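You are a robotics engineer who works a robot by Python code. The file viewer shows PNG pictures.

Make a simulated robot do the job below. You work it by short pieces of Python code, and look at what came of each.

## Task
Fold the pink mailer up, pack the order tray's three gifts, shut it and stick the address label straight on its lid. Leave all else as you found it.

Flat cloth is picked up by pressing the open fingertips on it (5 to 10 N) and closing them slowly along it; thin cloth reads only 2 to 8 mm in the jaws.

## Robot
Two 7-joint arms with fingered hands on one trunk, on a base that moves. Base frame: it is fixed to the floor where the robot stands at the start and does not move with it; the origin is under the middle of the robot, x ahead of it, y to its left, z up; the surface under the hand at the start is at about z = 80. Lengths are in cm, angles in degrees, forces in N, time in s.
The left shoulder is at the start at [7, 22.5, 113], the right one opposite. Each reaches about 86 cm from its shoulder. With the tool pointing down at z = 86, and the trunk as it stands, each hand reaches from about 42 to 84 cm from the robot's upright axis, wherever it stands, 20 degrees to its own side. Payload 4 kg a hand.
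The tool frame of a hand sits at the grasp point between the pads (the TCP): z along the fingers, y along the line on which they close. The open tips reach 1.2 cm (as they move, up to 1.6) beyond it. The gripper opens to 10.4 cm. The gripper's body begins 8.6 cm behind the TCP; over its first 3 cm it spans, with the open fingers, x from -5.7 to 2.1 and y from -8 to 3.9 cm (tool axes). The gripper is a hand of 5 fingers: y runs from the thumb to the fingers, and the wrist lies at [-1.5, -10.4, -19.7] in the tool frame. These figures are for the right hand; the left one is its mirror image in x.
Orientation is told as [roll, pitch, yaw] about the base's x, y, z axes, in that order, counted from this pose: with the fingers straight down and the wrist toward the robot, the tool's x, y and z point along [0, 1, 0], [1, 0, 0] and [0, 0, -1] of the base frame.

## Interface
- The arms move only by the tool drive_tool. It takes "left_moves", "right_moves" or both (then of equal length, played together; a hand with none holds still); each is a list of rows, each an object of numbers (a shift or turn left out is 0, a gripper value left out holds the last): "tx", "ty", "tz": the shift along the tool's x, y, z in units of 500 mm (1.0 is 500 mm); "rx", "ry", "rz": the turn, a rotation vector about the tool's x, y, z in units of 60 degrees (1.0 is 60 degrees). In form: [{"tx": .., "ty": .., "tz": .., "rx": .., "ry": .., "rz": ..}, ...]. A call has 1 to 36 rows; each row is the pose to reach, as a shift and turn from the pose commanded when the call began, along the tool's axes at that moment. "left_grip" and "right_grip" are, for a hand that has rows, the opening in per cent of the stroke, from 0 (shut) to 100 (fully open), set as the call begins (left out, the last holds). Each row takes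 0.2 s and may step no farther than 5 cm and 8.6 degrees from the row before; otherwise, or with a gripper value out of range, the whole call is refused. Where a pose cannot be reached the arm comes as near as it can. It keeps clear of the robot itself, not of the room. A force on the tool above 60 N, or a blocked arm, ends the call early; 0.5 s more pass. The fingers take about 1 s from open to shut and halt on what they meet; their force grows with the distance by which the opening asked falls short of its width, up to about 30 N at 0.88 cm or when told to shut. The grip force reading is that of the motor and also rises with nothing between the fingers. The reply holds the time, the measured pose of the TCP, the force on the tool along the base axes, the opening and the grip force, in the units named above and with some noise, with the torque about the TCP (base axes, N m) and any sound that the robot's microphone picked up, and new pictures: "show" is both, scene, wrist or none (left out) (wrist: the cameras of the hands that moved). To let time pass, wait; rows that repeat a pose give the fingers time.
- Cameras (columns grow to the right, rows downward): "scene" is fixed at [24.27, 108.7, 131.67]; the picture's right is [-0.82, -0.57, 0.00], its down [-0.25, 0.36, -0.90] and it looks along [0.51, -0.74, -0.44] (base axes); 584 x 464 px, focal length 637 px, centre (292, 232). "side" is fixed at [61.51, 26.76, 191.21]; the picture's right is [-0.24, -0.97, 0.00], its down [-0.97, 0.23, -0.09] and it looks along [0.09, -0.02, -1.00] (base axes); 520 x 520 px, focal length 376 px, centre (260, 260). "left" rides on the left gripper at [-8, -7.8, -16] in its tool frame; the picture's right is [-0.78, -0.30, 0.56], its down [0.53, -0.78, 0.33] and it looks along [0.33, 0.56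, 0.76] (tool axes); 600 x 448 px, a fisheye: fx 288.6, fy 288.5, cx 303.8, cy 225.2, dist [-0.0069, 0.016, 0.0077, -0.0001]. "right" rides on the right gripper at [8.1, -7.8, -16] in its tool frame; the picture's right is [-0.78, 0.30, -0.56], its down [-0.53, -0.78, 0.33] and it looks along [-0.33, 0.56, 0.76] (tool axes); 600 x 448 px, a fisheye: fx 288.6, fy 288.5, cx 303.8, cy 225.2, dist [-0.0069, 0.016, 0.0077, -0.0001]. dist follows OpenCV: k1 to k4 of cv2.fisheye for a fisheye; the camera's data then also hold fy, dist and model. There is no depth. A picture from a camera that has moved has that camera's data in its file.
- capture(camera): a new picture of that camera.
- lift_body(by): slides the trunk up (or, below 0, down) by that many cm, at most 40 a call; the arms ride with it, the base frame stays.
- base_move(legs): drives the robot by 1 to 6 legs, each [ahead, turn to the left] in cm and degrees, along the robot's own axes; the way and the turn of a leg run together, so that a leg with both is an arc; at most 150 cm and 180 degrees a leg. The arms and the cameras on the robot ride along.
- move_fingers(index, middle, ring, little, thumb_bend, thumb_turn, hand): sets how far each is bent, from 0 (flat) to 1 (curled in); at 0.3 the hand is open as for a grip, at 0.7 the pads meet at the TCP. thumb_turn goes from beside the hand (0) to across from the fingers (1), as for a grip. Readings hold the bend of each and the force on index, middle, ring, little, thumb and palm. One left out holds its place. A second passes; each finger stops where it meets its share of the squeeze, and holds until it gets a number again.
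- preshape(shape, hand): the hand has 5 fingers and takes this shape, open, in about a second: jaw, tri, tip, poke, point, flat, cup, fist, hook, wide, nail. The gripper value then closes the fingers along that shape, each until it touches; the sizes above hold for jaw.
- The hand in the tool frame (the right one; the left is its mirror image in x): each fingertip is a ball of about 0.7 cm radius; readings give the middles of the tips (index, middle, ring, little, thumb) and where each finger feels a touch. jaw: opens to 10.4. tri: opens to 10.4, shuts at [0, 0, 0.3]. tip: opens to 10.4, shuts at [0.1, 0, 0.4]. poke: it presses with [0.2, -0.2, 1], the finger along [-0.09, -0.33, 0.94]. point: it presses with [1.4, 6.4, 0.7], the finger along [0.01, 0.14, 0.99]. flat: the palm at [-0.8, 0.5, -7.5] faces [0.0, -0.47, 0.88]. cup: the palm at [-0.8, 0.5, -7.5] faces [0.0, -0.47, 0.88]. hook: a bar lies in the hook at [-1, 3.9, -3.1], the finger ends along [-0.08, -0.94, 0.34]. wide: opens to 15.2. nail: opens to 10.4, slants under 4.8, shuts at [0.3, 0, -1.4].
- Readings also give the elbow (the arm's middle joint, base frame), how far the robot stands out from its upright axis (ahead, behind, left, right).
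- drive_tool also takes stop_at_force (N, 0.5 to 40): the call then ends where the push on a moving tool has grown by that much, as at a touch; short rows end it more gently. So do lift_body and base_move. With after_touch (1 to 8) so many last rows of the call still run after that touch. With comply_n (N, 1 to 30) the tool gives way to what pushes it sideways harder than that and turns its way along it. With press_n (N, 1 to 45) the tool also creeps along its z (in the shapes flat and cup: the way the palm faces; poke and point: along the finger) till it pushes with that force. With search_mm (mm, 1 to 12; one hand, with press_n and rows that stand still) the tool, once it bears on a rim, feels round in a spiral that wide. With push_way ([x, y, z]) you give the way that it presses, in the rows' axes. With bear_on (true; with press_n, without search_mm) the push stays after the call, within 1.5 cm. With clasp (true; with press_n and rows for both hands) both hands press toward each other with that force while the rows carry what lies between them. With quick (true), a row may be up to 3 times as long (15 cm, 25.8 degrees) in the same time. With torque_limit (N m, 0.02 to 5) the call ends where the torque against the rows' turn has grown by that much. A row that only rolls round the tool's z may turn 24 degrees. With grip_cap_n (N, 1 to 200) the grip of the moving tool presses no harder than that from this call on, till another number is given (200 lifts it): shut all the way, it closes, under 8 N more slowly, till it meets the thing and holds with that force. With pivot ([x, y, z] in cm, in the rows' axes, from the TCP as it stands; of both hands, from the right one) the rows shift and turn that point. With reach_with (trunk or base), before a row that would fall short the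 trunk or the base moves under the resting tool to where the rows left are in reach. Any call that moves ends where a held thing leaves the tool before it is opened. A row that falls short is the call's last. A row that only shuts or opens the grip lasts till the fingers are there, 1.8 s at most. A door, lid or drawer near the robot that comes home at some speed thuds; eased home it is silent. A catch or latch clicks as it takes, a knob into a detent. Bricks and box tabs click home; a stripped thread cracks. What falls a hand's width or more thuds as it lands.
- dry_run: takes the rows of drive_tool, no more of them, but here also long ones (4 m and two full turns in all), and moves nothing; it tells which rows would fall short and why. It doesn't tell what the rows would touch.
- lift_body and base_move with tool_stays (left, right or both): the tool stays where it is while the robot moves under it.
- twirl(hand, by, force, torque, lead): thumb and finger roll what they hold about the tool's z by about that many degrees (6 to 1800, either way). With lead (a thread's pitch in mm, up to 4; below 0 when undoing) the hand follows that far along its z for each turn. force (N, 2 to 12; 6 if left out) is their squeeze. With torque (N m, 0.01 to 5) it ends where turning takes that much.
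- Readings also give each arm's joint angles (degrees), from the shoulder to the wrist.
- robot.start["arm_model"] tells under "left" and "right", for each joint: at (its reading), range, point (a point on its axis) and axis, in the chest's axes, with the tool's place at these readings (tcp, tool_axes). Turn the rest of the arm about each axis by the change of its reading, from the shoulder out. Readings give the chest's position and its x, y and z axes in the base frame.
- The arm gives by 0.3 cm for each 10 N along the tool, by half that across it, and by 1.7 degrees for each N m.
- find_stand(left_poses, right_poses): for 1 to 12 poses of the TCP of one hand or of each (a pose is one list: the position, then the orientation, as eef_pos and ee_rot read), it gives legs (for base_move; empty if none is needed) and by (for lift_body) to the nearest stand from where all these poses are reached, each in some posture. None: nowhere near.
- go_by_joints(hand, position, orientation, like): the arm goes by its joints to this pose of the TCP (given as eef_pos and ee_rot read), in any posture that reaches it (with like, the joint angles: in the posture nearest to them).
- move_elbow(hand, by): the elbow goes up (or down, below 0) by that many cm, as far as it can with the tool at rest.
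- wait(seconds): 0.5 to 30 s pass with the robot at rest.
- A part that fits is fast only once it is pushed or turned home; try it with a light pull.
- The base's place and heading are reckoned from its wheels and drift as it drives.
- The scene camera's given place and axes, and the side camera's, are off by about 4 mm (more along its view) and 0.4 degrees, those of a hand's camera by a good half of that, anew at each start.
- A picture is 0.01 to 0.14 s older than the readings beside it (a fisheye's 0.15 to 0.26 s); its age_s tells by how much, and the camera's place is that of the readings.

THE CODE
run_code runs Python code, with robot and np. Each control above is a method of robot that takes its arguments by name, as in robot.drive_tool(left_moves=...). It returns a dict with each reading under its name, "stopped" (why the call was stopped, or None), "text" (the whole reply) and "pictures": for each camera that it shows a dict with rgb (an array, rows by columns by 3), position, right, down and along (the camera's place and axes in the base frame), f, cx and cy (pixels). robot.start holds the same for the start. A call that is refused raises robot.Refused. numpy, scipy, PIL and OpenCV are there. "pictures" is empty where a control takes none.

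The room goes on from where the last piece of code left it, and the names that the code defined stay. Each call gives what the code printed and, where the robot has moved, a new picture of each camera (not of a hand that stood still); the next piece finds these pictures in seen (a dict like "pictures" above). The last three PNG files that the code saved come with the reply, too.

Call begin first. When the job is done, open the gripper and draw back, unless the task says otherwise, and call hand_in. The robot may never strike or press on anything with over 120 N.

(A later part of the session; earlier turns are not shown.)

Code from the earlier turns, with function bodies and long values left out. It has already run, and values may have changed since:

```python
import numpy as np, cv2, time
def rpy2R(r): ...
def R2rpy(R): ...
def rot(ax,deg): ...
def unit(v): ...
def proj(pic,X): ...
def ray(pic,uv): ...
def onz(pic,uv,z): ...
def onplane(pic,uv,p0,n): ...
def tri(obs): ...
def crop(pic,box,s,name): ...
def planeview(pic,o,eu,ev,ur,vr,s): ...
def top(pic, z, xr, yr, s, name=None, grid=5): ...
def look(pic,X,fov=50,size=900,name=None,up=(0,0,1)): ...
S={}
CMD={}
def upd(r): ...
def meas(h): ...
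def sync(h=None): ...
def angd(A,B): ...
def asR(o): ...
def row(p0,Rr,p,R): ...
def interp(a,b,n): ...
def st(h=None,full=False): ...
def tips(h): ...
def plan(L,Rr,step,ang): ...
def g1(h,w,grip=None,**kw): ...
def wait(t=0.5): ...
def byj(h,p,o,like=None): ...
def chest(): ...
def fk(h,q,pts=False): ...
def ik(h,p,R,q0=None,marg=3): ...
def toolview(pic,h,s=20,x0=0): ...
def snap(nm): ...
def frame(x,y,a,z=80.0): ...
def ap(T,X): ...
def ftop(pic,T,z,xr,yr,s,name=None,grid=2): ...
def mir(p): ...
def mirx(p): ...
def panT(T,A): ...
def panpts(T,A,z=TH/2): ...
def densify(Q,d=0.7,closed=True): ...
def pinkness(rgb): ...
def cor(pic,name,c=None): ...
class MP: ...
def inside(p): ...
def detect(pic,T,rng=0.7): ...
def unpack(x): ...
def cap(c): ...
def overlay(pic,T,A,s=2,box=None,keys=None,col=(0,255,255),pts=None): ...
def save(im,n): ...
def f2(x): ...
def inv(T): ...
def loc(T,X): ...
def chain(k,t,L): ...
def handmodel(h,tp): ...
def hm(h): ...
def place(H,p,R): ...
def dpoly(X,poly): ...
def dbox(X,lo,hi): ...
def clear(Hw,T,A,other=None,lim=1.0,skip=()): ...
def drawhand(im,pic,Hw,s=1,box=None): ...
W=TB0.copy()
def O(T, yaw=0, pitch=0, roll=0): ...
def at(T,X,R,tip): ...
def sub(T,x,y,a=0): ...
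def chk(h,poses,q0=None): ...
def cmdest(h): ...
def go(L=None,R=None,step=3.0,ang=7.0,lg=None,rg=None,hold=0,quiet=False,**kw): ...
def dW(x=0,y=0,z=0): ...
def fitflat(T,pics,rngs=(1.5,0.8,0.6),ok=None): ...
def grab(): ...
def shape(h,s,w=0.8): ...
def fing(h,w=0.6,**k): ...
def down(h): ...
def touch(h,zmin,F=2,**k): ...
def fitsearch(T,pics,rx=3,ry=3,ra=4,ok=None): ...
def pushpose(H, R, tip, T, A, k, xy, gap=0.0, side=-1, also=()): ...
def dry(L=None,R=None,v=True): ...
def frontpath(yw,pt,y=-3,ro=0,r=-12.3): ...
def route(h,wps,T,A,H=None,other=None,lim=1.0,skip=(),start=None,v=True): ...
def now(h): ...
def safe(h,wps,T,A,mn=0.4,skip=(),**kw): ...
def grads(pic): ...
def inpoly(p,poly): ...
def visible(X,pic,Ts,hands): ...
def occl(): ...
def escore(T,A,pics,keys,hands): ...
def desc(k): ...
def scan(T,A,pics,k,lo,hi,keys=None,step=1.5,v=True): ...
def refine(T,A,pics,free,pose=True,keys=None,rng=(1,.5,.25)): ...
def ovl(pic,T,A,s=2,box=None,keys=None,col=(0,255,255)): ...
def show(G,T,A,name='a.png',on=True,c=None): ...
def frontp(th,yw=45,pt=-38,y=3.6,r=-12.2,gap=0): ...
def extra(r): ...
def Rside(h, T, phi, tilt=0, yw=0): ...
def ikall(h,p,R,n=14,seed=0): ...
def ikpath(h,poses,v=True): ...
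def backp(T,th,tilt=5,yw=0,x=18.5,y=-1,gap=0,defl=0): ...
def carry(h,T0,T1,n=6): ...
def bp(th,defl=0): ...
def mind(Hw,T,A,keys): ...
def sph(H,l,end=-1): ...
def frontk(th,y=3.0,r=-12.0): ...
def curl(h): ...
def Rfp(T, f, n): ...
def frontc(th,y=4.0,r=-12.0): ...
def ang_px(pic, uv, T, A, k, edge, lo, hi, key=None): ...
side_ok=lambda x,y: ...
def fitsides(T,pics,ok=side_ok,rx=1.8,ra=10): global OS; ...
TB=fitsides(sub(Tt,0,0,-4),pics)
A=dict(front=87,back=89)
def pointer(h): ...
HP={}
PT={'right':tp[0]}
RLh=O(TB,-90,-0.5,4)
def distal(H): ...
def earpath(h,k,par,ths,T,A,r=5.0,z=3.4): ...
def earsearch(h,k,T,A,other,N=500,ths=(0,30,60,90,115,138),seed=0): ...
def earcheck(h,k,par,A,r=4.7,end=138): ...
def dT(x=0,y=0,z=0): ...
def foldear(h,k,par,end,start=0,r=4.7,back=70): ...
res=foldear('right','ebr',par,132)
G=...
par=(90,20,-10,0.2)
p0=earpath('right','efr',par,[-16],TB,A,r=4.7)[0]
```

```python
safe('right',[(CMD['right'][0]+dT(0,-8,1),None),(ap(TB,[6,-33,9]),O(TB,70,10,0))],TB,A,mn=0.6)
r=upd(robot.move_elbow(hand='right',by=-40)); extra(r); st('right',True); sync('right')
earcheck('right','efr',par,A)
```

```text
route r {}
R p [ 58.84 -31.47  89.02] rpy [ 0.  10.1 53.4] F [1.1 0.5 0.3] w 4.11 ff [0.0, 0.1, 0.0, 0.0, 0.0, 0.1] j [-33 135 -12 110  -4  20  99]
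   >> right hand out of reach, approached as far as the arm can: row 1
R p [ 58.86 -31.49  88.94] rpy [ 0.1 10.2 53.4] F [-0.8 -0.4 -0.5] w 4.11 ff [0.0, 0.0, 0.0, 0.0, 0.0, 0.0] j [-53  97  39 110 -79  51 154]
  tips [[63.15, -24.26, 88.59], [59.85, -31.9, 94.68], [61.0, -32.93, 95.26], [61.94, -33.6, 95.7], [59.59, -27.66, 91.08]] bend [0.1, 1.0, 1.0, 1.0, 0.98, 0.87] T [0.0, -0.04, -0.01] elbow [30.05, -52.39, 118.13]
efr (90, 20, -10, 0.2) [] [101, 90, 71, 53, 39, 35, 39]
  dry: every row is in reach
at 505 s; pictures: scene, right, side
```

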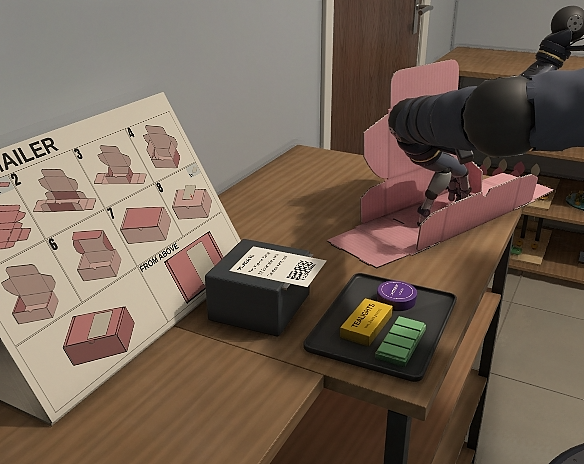

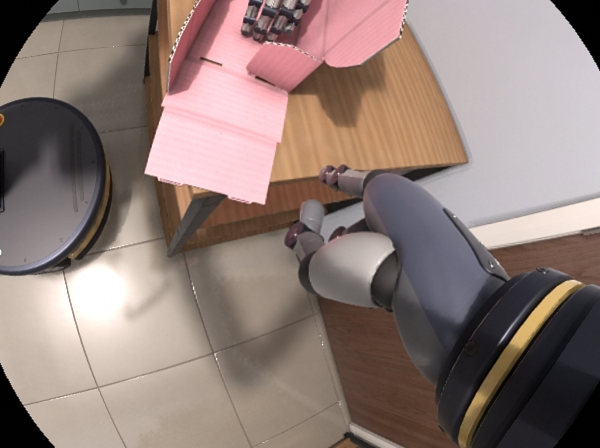

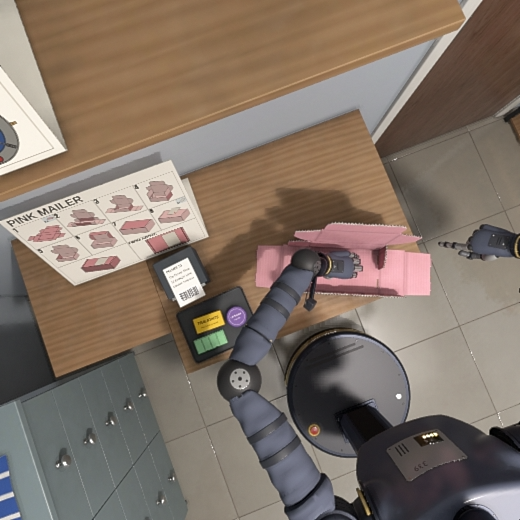

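```python
safe('right',[(p0[0]+dT(2,-7,1),p0[1]),(p0[0]+dT(0,-5,0),p0[1]),p0],TB,A,mn=0.6,step=2)
res=foldear('right','efr',par,132)
if res: G1,G,a1=res; show(G,TB,A,c=ap(TB,[0,-10,4]))
st('right')
```

```text
route r {}
R p [ 48.56 -18.37  85.34] rpy [-10.2  19.9  73.3] F [-0.4 -0.1 -0.1] w 4.11 ff [0.1, 0.0, 0.1, 0.0, 0.1, 0.0] j [-46 147   8 138  36 -20  52]
50 [-1.3, -0.9, -1.0] [1.0, 0.1, 0.1, 0.0, 0.0, 0.0]
100 [-0.6, -0.5, -1.1] [0.7, 0.0, 0.0, 0.0, 0.1, 0.0]
132 [-0.4, -1.6, 0.1] [1.1, 0.0, 0.0, 0.0, 0.0, 0.1]
  scan efr [(127.0, 68), (131.0, 67), (121.0, 60)] med 53
[0.1, 0.0, 0.0, 0.0, 0.1, 0.0]
  scan efr [(87.0, 64), (96.0, 55), (106.0, 45)] med 44
R p [ 57.13 -18.43  85.6 ] rpy [-10.1  20.2  87.6] F [0.4 0.2 0.3] w 4.1 ff [0.1, 0.0, 0.0, 0.0, 0.1, 0.0] j [-54 136  23 120  95 -26 -26]
at 527 s; pictures: scene, right, side, a.png
```

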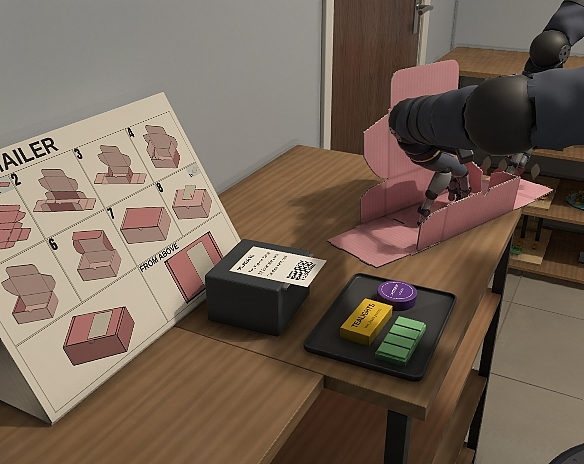

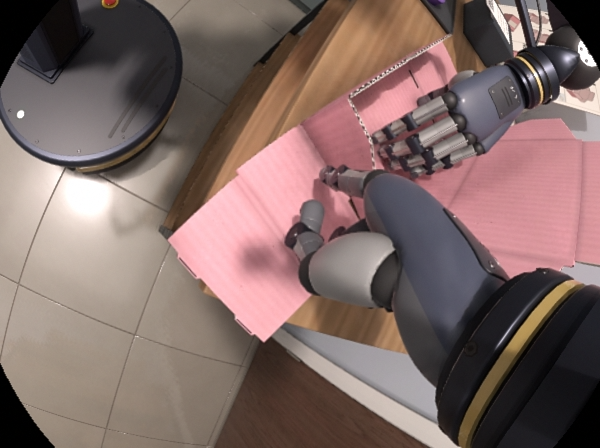

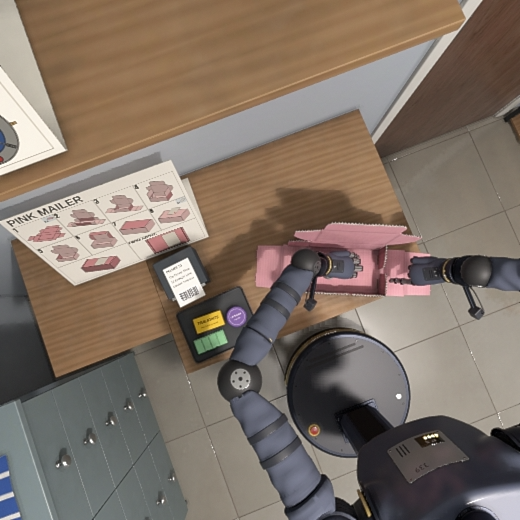

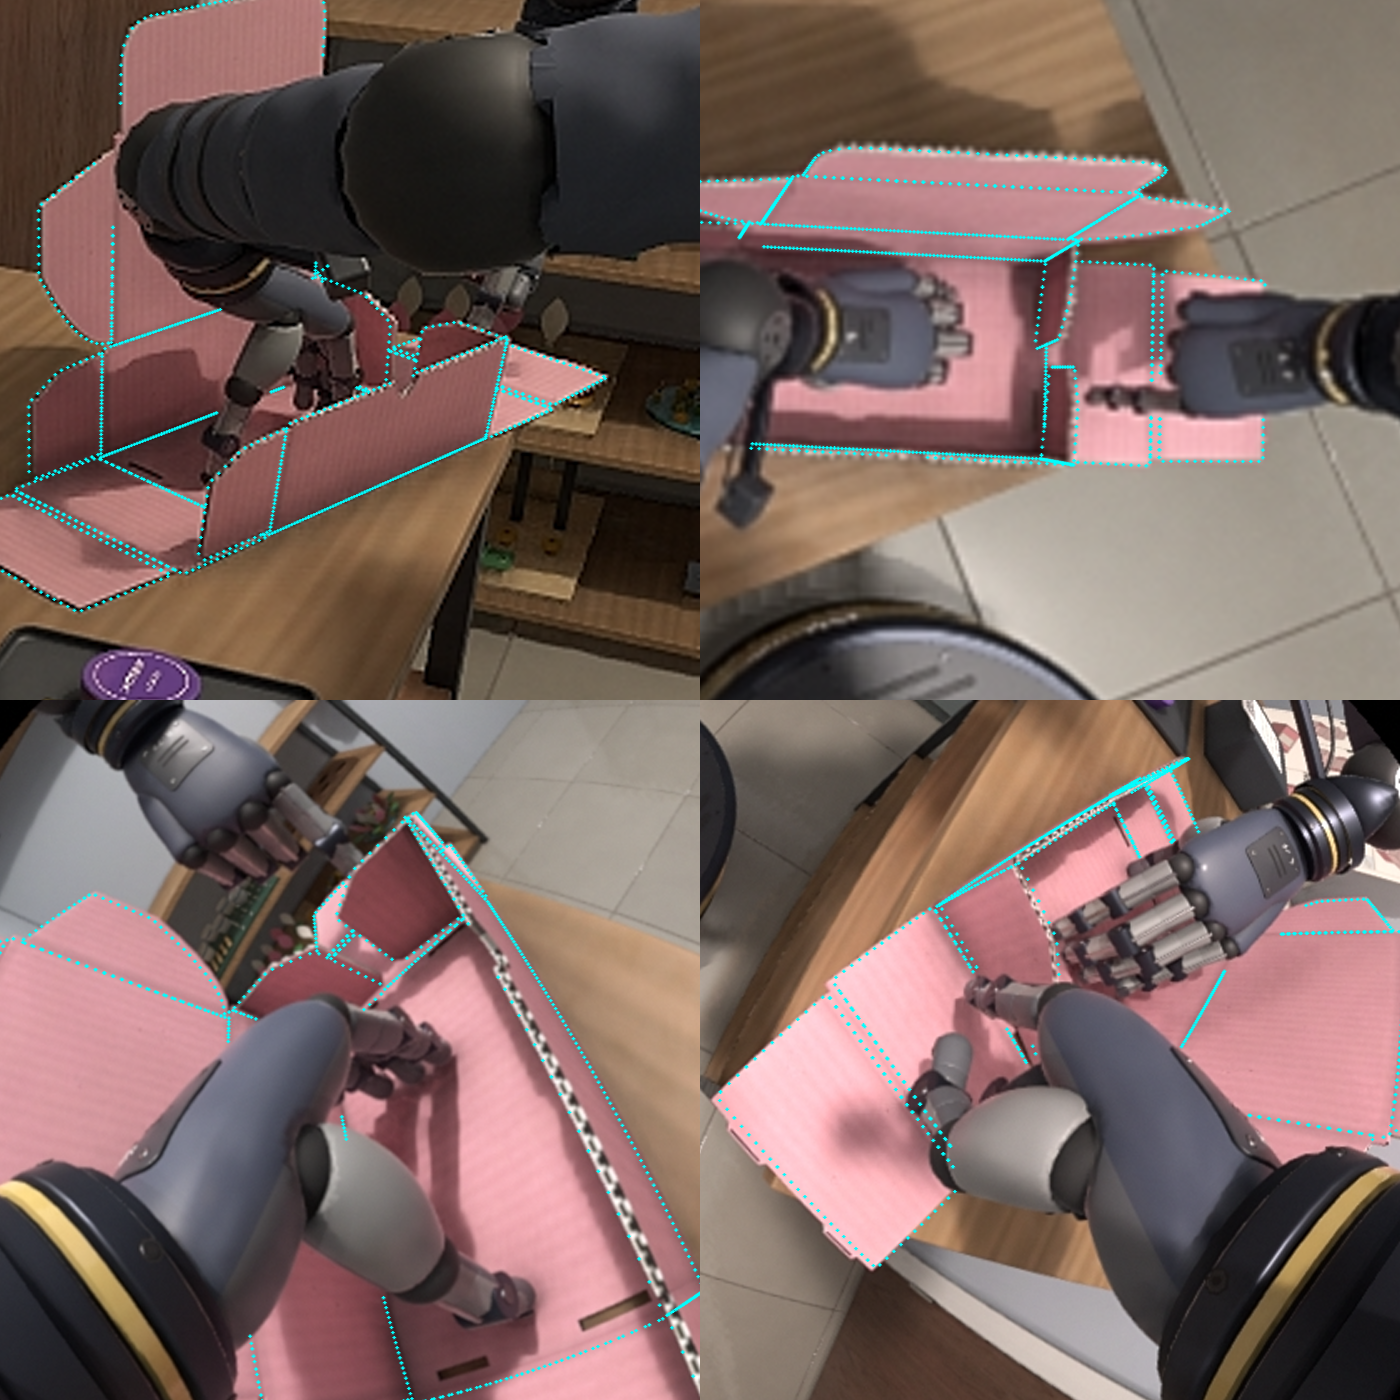

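```python
res=foldear('right','efr',par,140,start=80)
safe('right',[(CMD['right'][0]+dT(0,-8,3),None),(ap(TB,[2,-32,6]),O(TB,80,5,0))],TB,A,mn=0.6); wait(0.5)
G=grab(); pics=list(G.values()); TB=fitflat(TB,pics,(0.8,0.6),ok=side_ok)
for k in ('efr','ebr'): A[k]=scan(TB,A,pics,k,80,110,step=1)
show(G,TB,A,c=ap(TB,[0,-10,4])); print(A)
```

```text
100 [-0.2, 0.9, 0.0] [0.3, 0.0, 0.0, 0.0, 0.1, 0.1]
140 [-0.9, -1.0, 0.5] [1.2, 0.0, 0.0, 0.1, 0.0, 0.1]
  scan efr [(132.0, 54), (138.0, 54), (129.0, 51)] med 41
[0.1, 0.1, 0.0, 0.0, 0.0, 0.1]
  scan efr [(93.0, 55), (101.0, 48), (107.0, 43)] med 37
  route r {}
R p [ 55.38 -29.47  86.  ] rpy [ 0.   5.1 63.2] F [ 0.  -0.1 -0.3] w 4.08 ff [0.0, 0.0, 0.0, 0.1, 0.0, 0.0] j [-30  98   6 115 109 -38 -42]
fit in W [-6.74 -0.79] -24.28 [20, 51, 5, 6] 0.64
  scan efr [(95.0, 75)] med 62
  scan ebr [(94.0, 61), (98.0, 61)] med 43
{'front': 87, 'back': 86.0, 'ebr': 94.0, 'efr': 95.0}
at 542 s; pictures: scene, right, side, a.png
```

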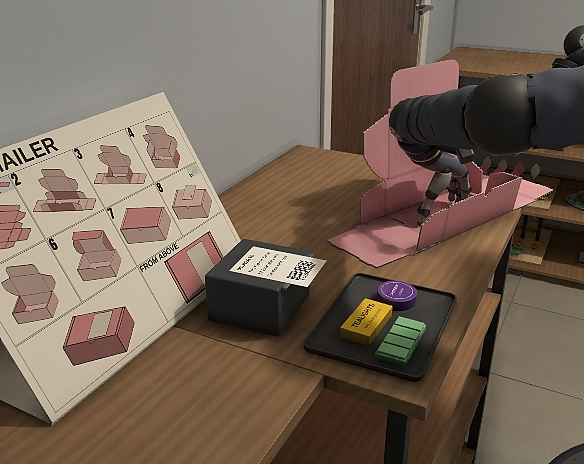

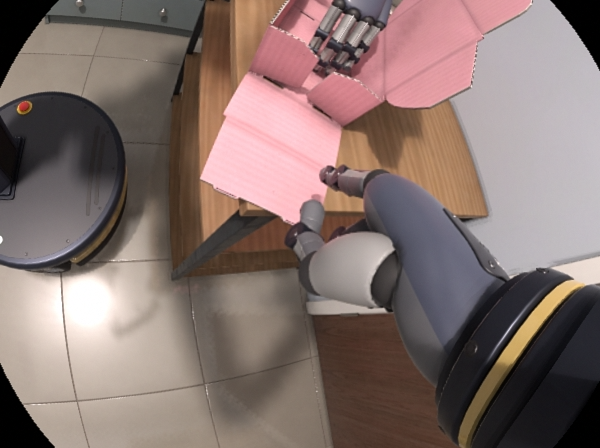

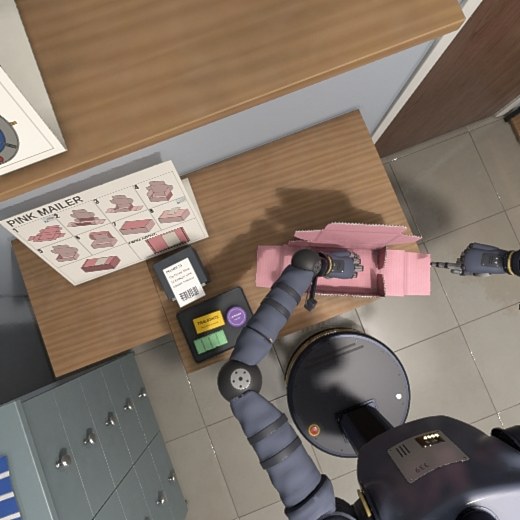

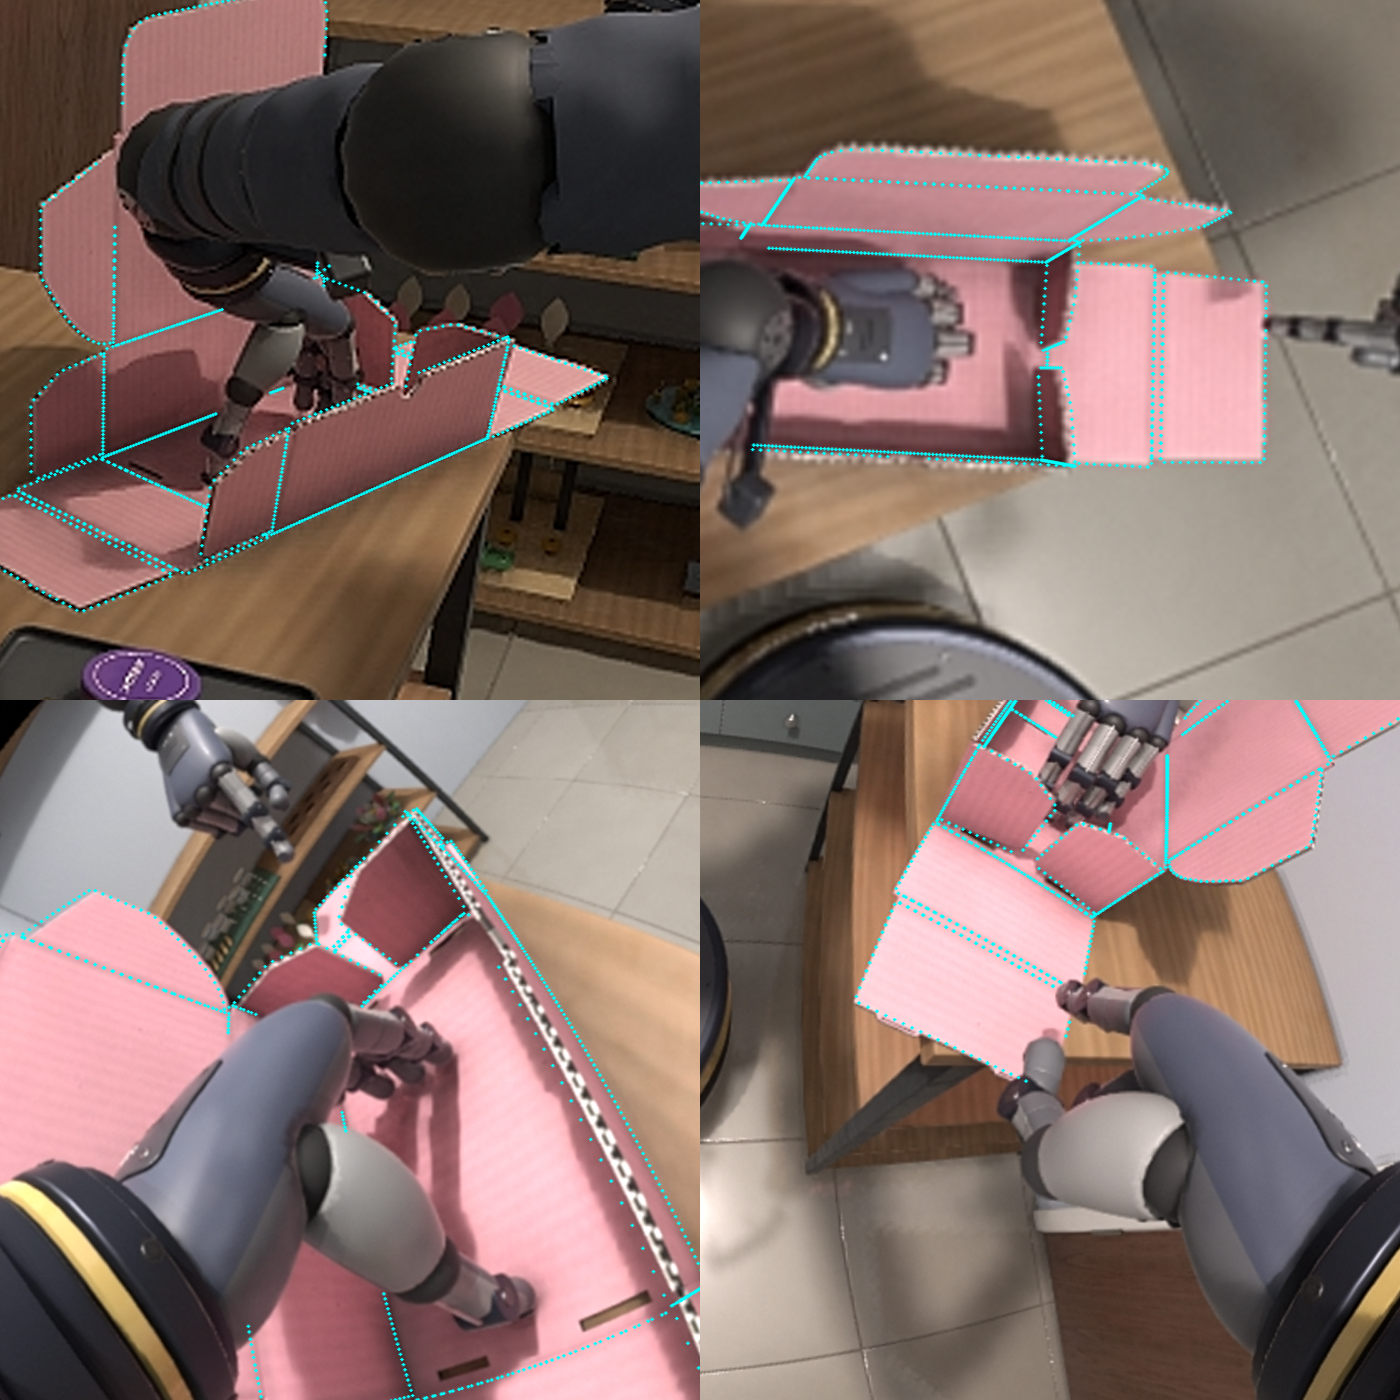

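```python
A.update(front=85.5,back=86,ebr=96,efr=95)
ph=at(TB,[-0.3,7.0,1.3],RLh,[0,0,0])
CMD['left']=cmdest('left'); go(L=[(CMD['left'][0]+dW(0,0,1.6),None),(ph[0]+dW(0,0,1),RLh)],step=1.5,quiet=True)
touch('left',0.15); go(L=(None,None),hold=6,press_n=14,bear_on=True)
def sideA(s,a,b,split=0.5):
    o,r_,i=('orr','rr','ir') if s=='r' else ('ol','rl','il'); return {o:a,r_:b*split,i:b*(1-split)}
def sidep(h,a,b,x,rr,yw,pt,ro=0,gap=0,H=None,tip=None):
    s=h[0]; sg=1 if s=='l' else -1; H=H or HP[h]; tip=PT[h] if tip is None else tip; k='il' if s=='l' else 'ir'
    return pushpose(H,O(TB,-sg*yw,pt,-sg*ro),tip,TB,{**A,**sideA(s,a,b)},k,(x,sg*(18.55+rr)),gap)
KF=[(0,0,-4.4,5.6,35,-38),(12,0,-4.0,5.3,38,-38),(25,0,-3,5,45,-38),(45,0,-2,5,50,-38),(70,0,-1.5,5,55,-38),(90,0,-1.5,5,55,-38),(90,30,-1.5,5,55,-36),(90,60,-1.5,5,60,-28),(90,90,-1.5,5,65,-12),(90,115,-1.5,4.8,70,0)]
wp=[]
for kf in KF:
    p=sidep('right',*kf); wp.append(p); print(kf[:2],loc(TB,p[0]+p[1]@PT['right']),clear(place(HP['right'],*p),TB,{**A,**sideA('r',*kf[:2])},now('left'),lim=0.9))
p0=sidep('right',*KF[0],gap=0.8)
pre=[(ap(W,[-30,-36,2]),O(TB,60,-25)),(p0[0]+dW(-5,-4,0),p0[1]),p0]
route('right',pre,TB,A,lim=1.5); dry(R=pre+wp)
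```

```text
>> stopped in row 5 (left hand): the force on the tool changed by as much as was asked
L p [64.2   8.81 81.34] rpy [   3.6   -0.6 -106.6] F [-0.7  0.   0.8] w 10.14 ff [0.1, 1.2, 0.1, 0.0, 0.0, 0.0] j [  79   20 -101   68  124  -58  -82]
L p [64.25  8.66 81.27] rpy [   4.    -1.2 -106.7] F [-0.5  2.5 12.6] w 10.09 ff [0.0, 11.3, 0.1, 0.0, 1.7, 0.1] j [  78   20 -100   68  124  -58  -83]
(0, 0) [ -4.4  -24.15  -1.11] [(0.0, 'ir', 'ix2')]
(12, 0) [ -4.   -23.75   1.9 ] [(0.0, 'ir', 'ix2')]
(25, 0) [ -3.   -22.68   4.76] [(0.0, 'ir', 'ix3')]
(45, 0) [ -2.   -20.36   8.54] [(-0.0, 'ir', 'ix3')]
(70, 0) [ -1.5  -15.89  11.79] [(0.0, 'ir', 'ix3')]
(90, 0) [ -1.5  -11.57  12.83] [(0.0, 'ir', 'ix3')]
(90, 30) [-1.5  -8.82 12.52] [(0.0, 'ir', 'ix3')]
(90, 60) [-1.5  -6.56 10.92] [(0.0, 'ir', 'ix3')]
(90, 90) [-1.5  -5.38  8.42] [(0.0, 'ir', 'ix3'), (0.08, 'ir', 'th3'), (0.08, 'rr', 'th3'), (0.58, 'orr', 'th3'), (0.75, 'efr', 'th3')]
(90, 115) [-1.5  -5.24  7.03] [(0.0, 'ir', 'th3'), (0.0, 'rr', 'th3'), (0.42, 'orr', 'th3'), (0.56, 'efr', 'th3'), (0.9, 'ir', 'ix3')]
  route r {'ir': (1.19, 'ix2', 2)}
  dry: every row is in reach
at 549 s; pictures: scene, left, side
```

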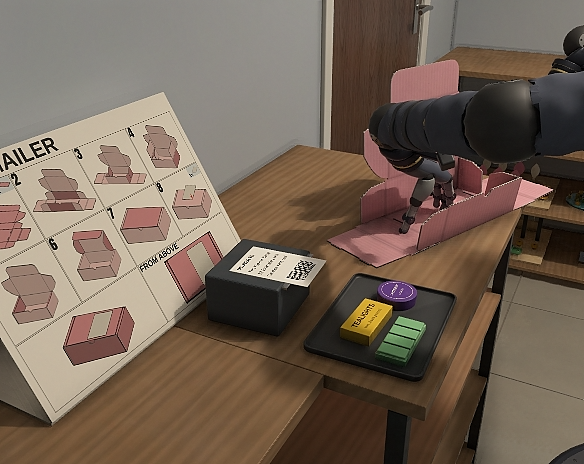

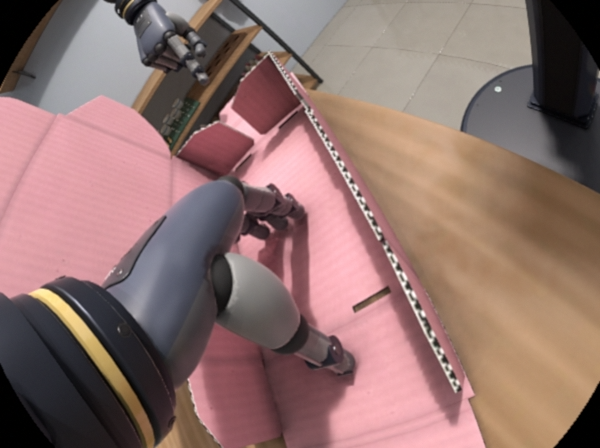

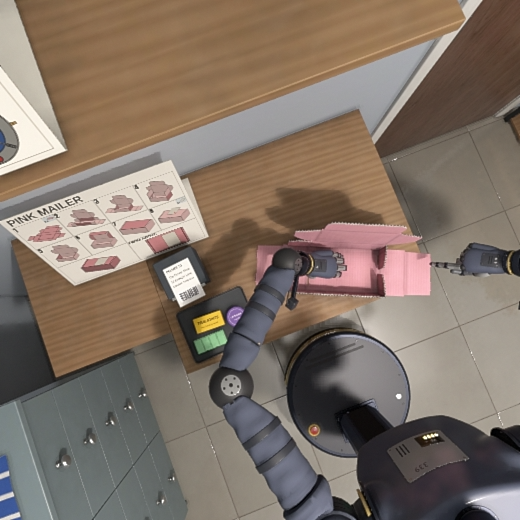

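```python
safe('right',pre,TB,A,mn=0.7,step=2)
def kfi(KF,i,n=3): return [tuple(np.array(KF[i],float)+(np.array(KF[i+1],float)-KF[i])*j/n) for j in range(1,n+1)]
go(R=wp[0],step=0.4,stop_at_force=6,quiet=True)
for i in range(0,5):
    rr=go(R=[sidep('right',*k) for k in kfi(KF,i)],step=0.5,ang=3,stop_at_force=7,quiet=True); print(KF[i+1][:2],S['right_force'],S['right_finger forces'])
    if rr['stopped']: break
G=grab(); show(G,TB,{**A,**sideA('r',90,0)},c=ap(TB,[0,-10,7]))
```

```text
route r {}
R p [ 46.05 -22.91  71.64] rpy [ -0.3 -38.1  18.6] F [-0.5 -0.2  0. ] w 4.08 ff [0.1, 0.1, 0.1, 0.0, 0.0, 0.0] j [ -46    4   18  115  111  -25 -103]
(12, 0) [-0.6, -0.1, -0.1] [0.4, 0.1, 0.1, 0.0, 0.0, 0.1]
(25, 0) [0.7, -0.3, -0.4] [0.9, 0.0, 0.0, 0.0, 0.0, 0.0]
(45, 0) [0.1, -1.3, -1.0] [1.0, 0.0, 0.0, 0.1, 0.0, 0.0]
(70, 0) [-0.5, -1.3, 0.3] [0.9, 0.1, 0.0, 0.1, 0.0, 0.0]
(90, 0) [-0.4, -0.4, -0.2] [0.6, 0.0, 0.0, 0.1, 0.1, 0.0]
at 568 s; pictures: scene, right, left, side, a.png
```

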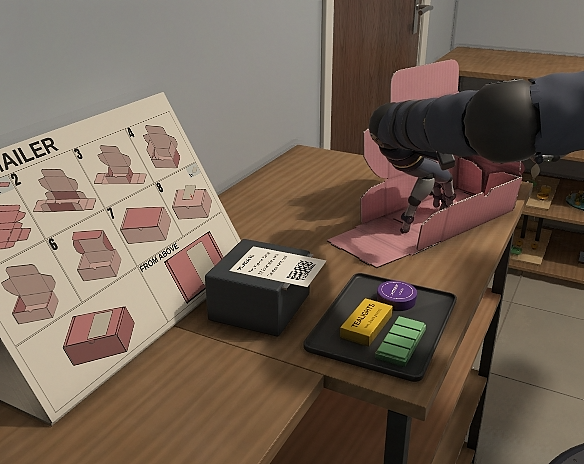

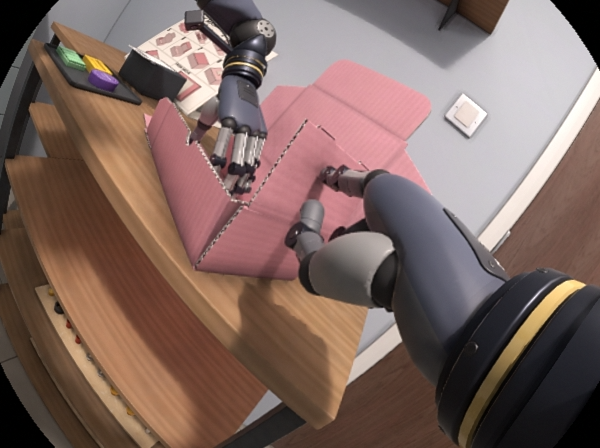

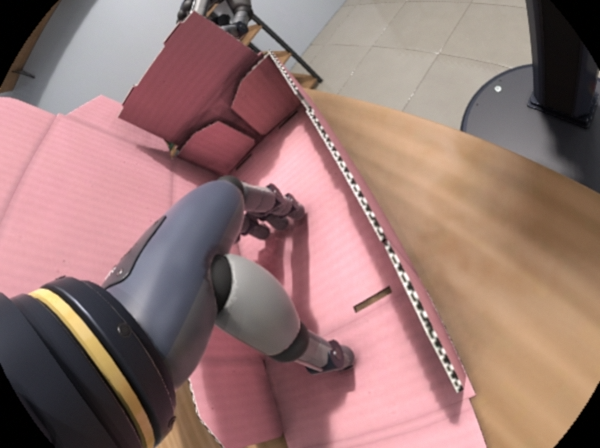

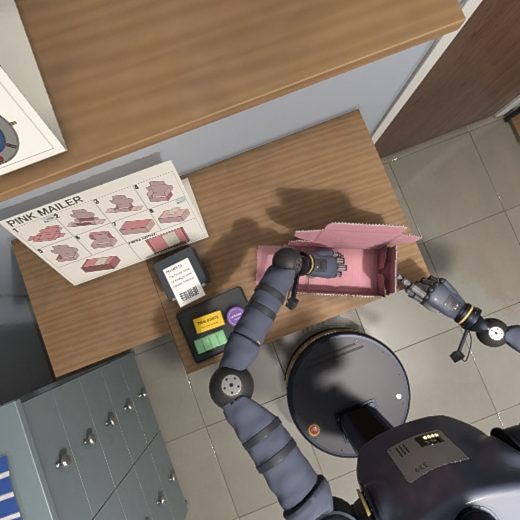

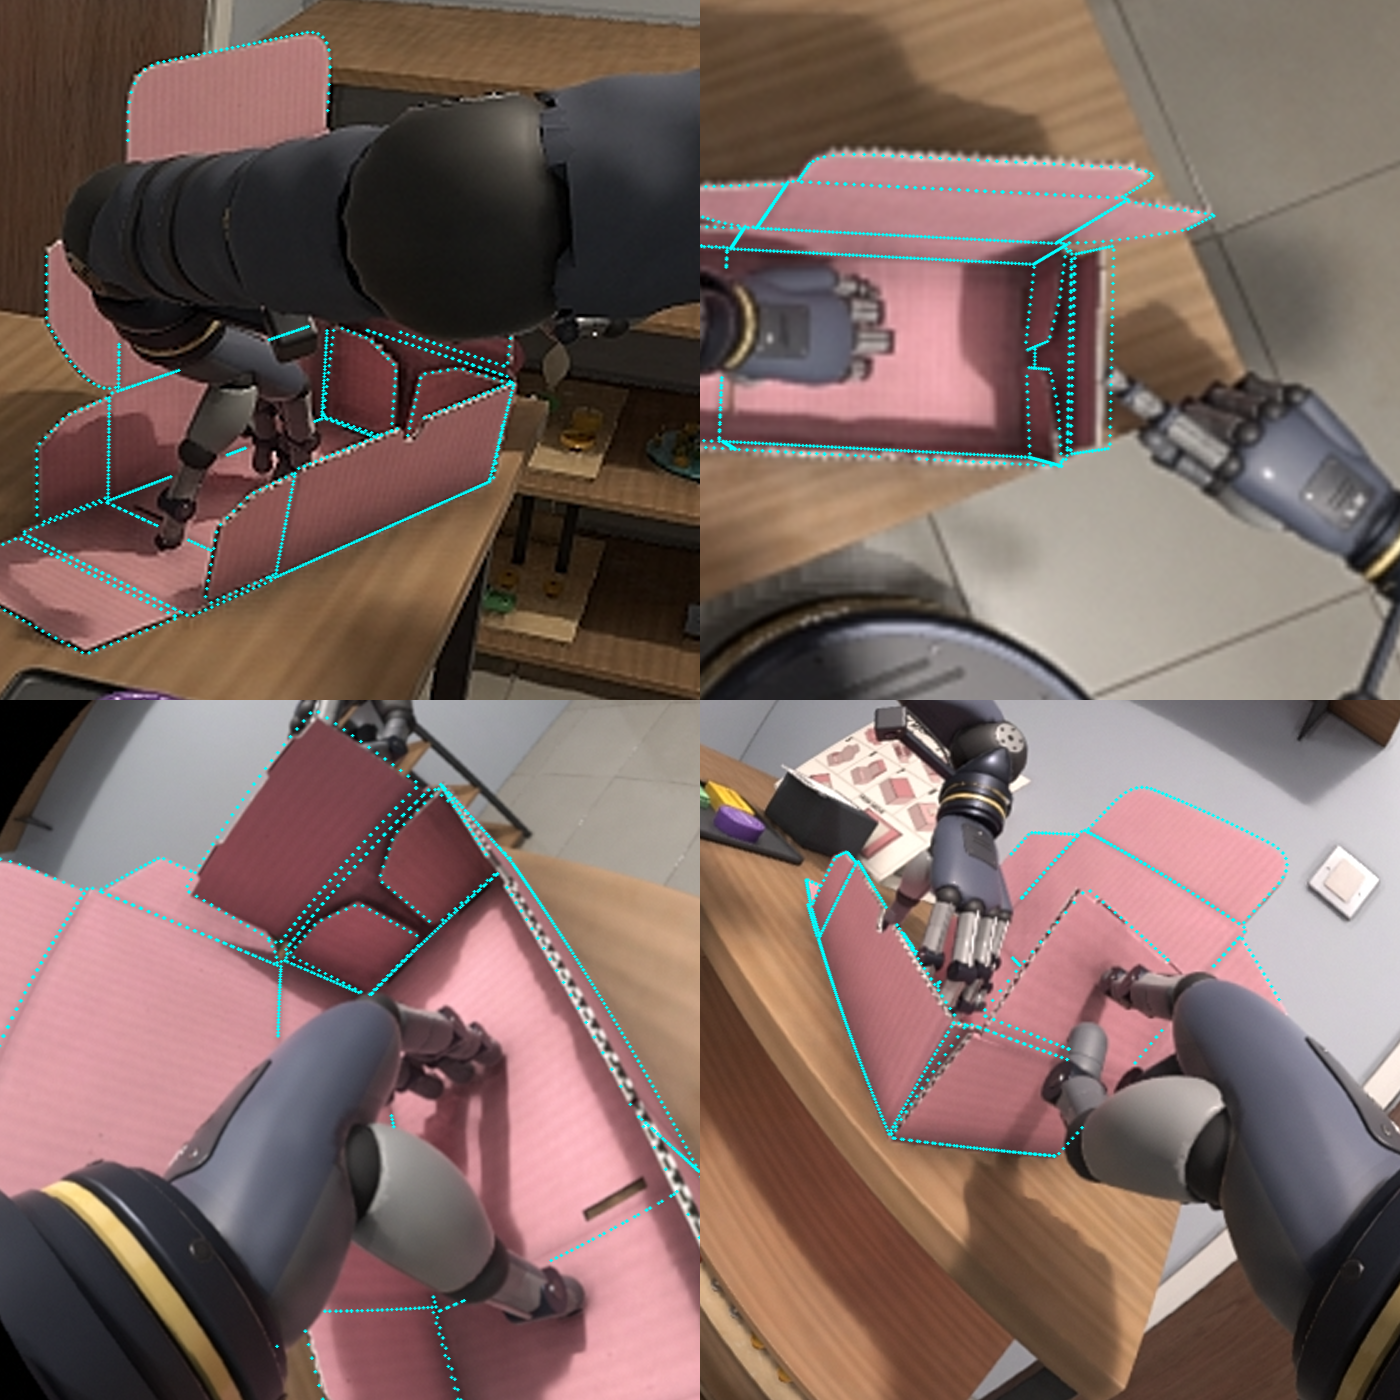

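```python
KF2=[(90,0,-1.5,5,55,-38),(90,30,-1.5,5,55,-33),(90,60,-1.5,5,60,-20),(90,90,-1.5,5,68,0),(90,118,-1.5,4.8,75,16)]
for kf in KF2:
    p=sidep('right',*kf); print(kf[:2],loc(TB,p[0]+p[1]@PT['right']),clear(place(HP['right'],*p),TB,{**A,**sideA('r',*kf[:2])},now('left'),lim=0.9))
if dry(R=[sidep('right',*k) for k in KF2]):
  for i in range(0,4):
    rr=go(R=[sidep('right',*k) for k in kfi(KF2,i)],step=0.4,ang=3,stop_at_force=8,quiet=True); print(KF2[i+1][:2],S['right_force'],S['right_finger forces'])
    if rr['stopped']: break
G=grab(); show(G,TB,{**A,**sideA('r',90,118)},c=ap(TB,[0,-8,7])); show(G,TB,A,'b.png',on=False,c=ap(TB,[0,-8,7]))
```

```text
(90, 0) [ -1.5  -11.57  12.83] [(0.0, 'ir', 'ix3')]
(90, 30) [-1.5  -8.82 12.52] [(0.0, 'ir', 'ix3')]
(90, 60) [-1.5  -6.56 10.92] [(0.0, 'ir', 'ix3')]
(90, 90) [-1.5  -5.38  8.42] [(0.0, 'ir', 'ix3')]
(90, 118) [-1.5  -5.68  5.96] [(0.0, 'ir', 'ix3'), (0.47, 'ir', 'th3'), (0.47, 'rr', 'th3'), (0.81, 'orr', 'th3')]
  dry: right hand would fall short: row 4, 5 (row 4: joint 3, 5 at its end (1 is at the shoulder); short by 0.8 cm and 21.0 degrees; another posture of the arm reaches the last pose; with reach_with the robot looks for a place from which the rows are in reach)
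at 570 s; pictures: scene, side, a.png, b.png
```

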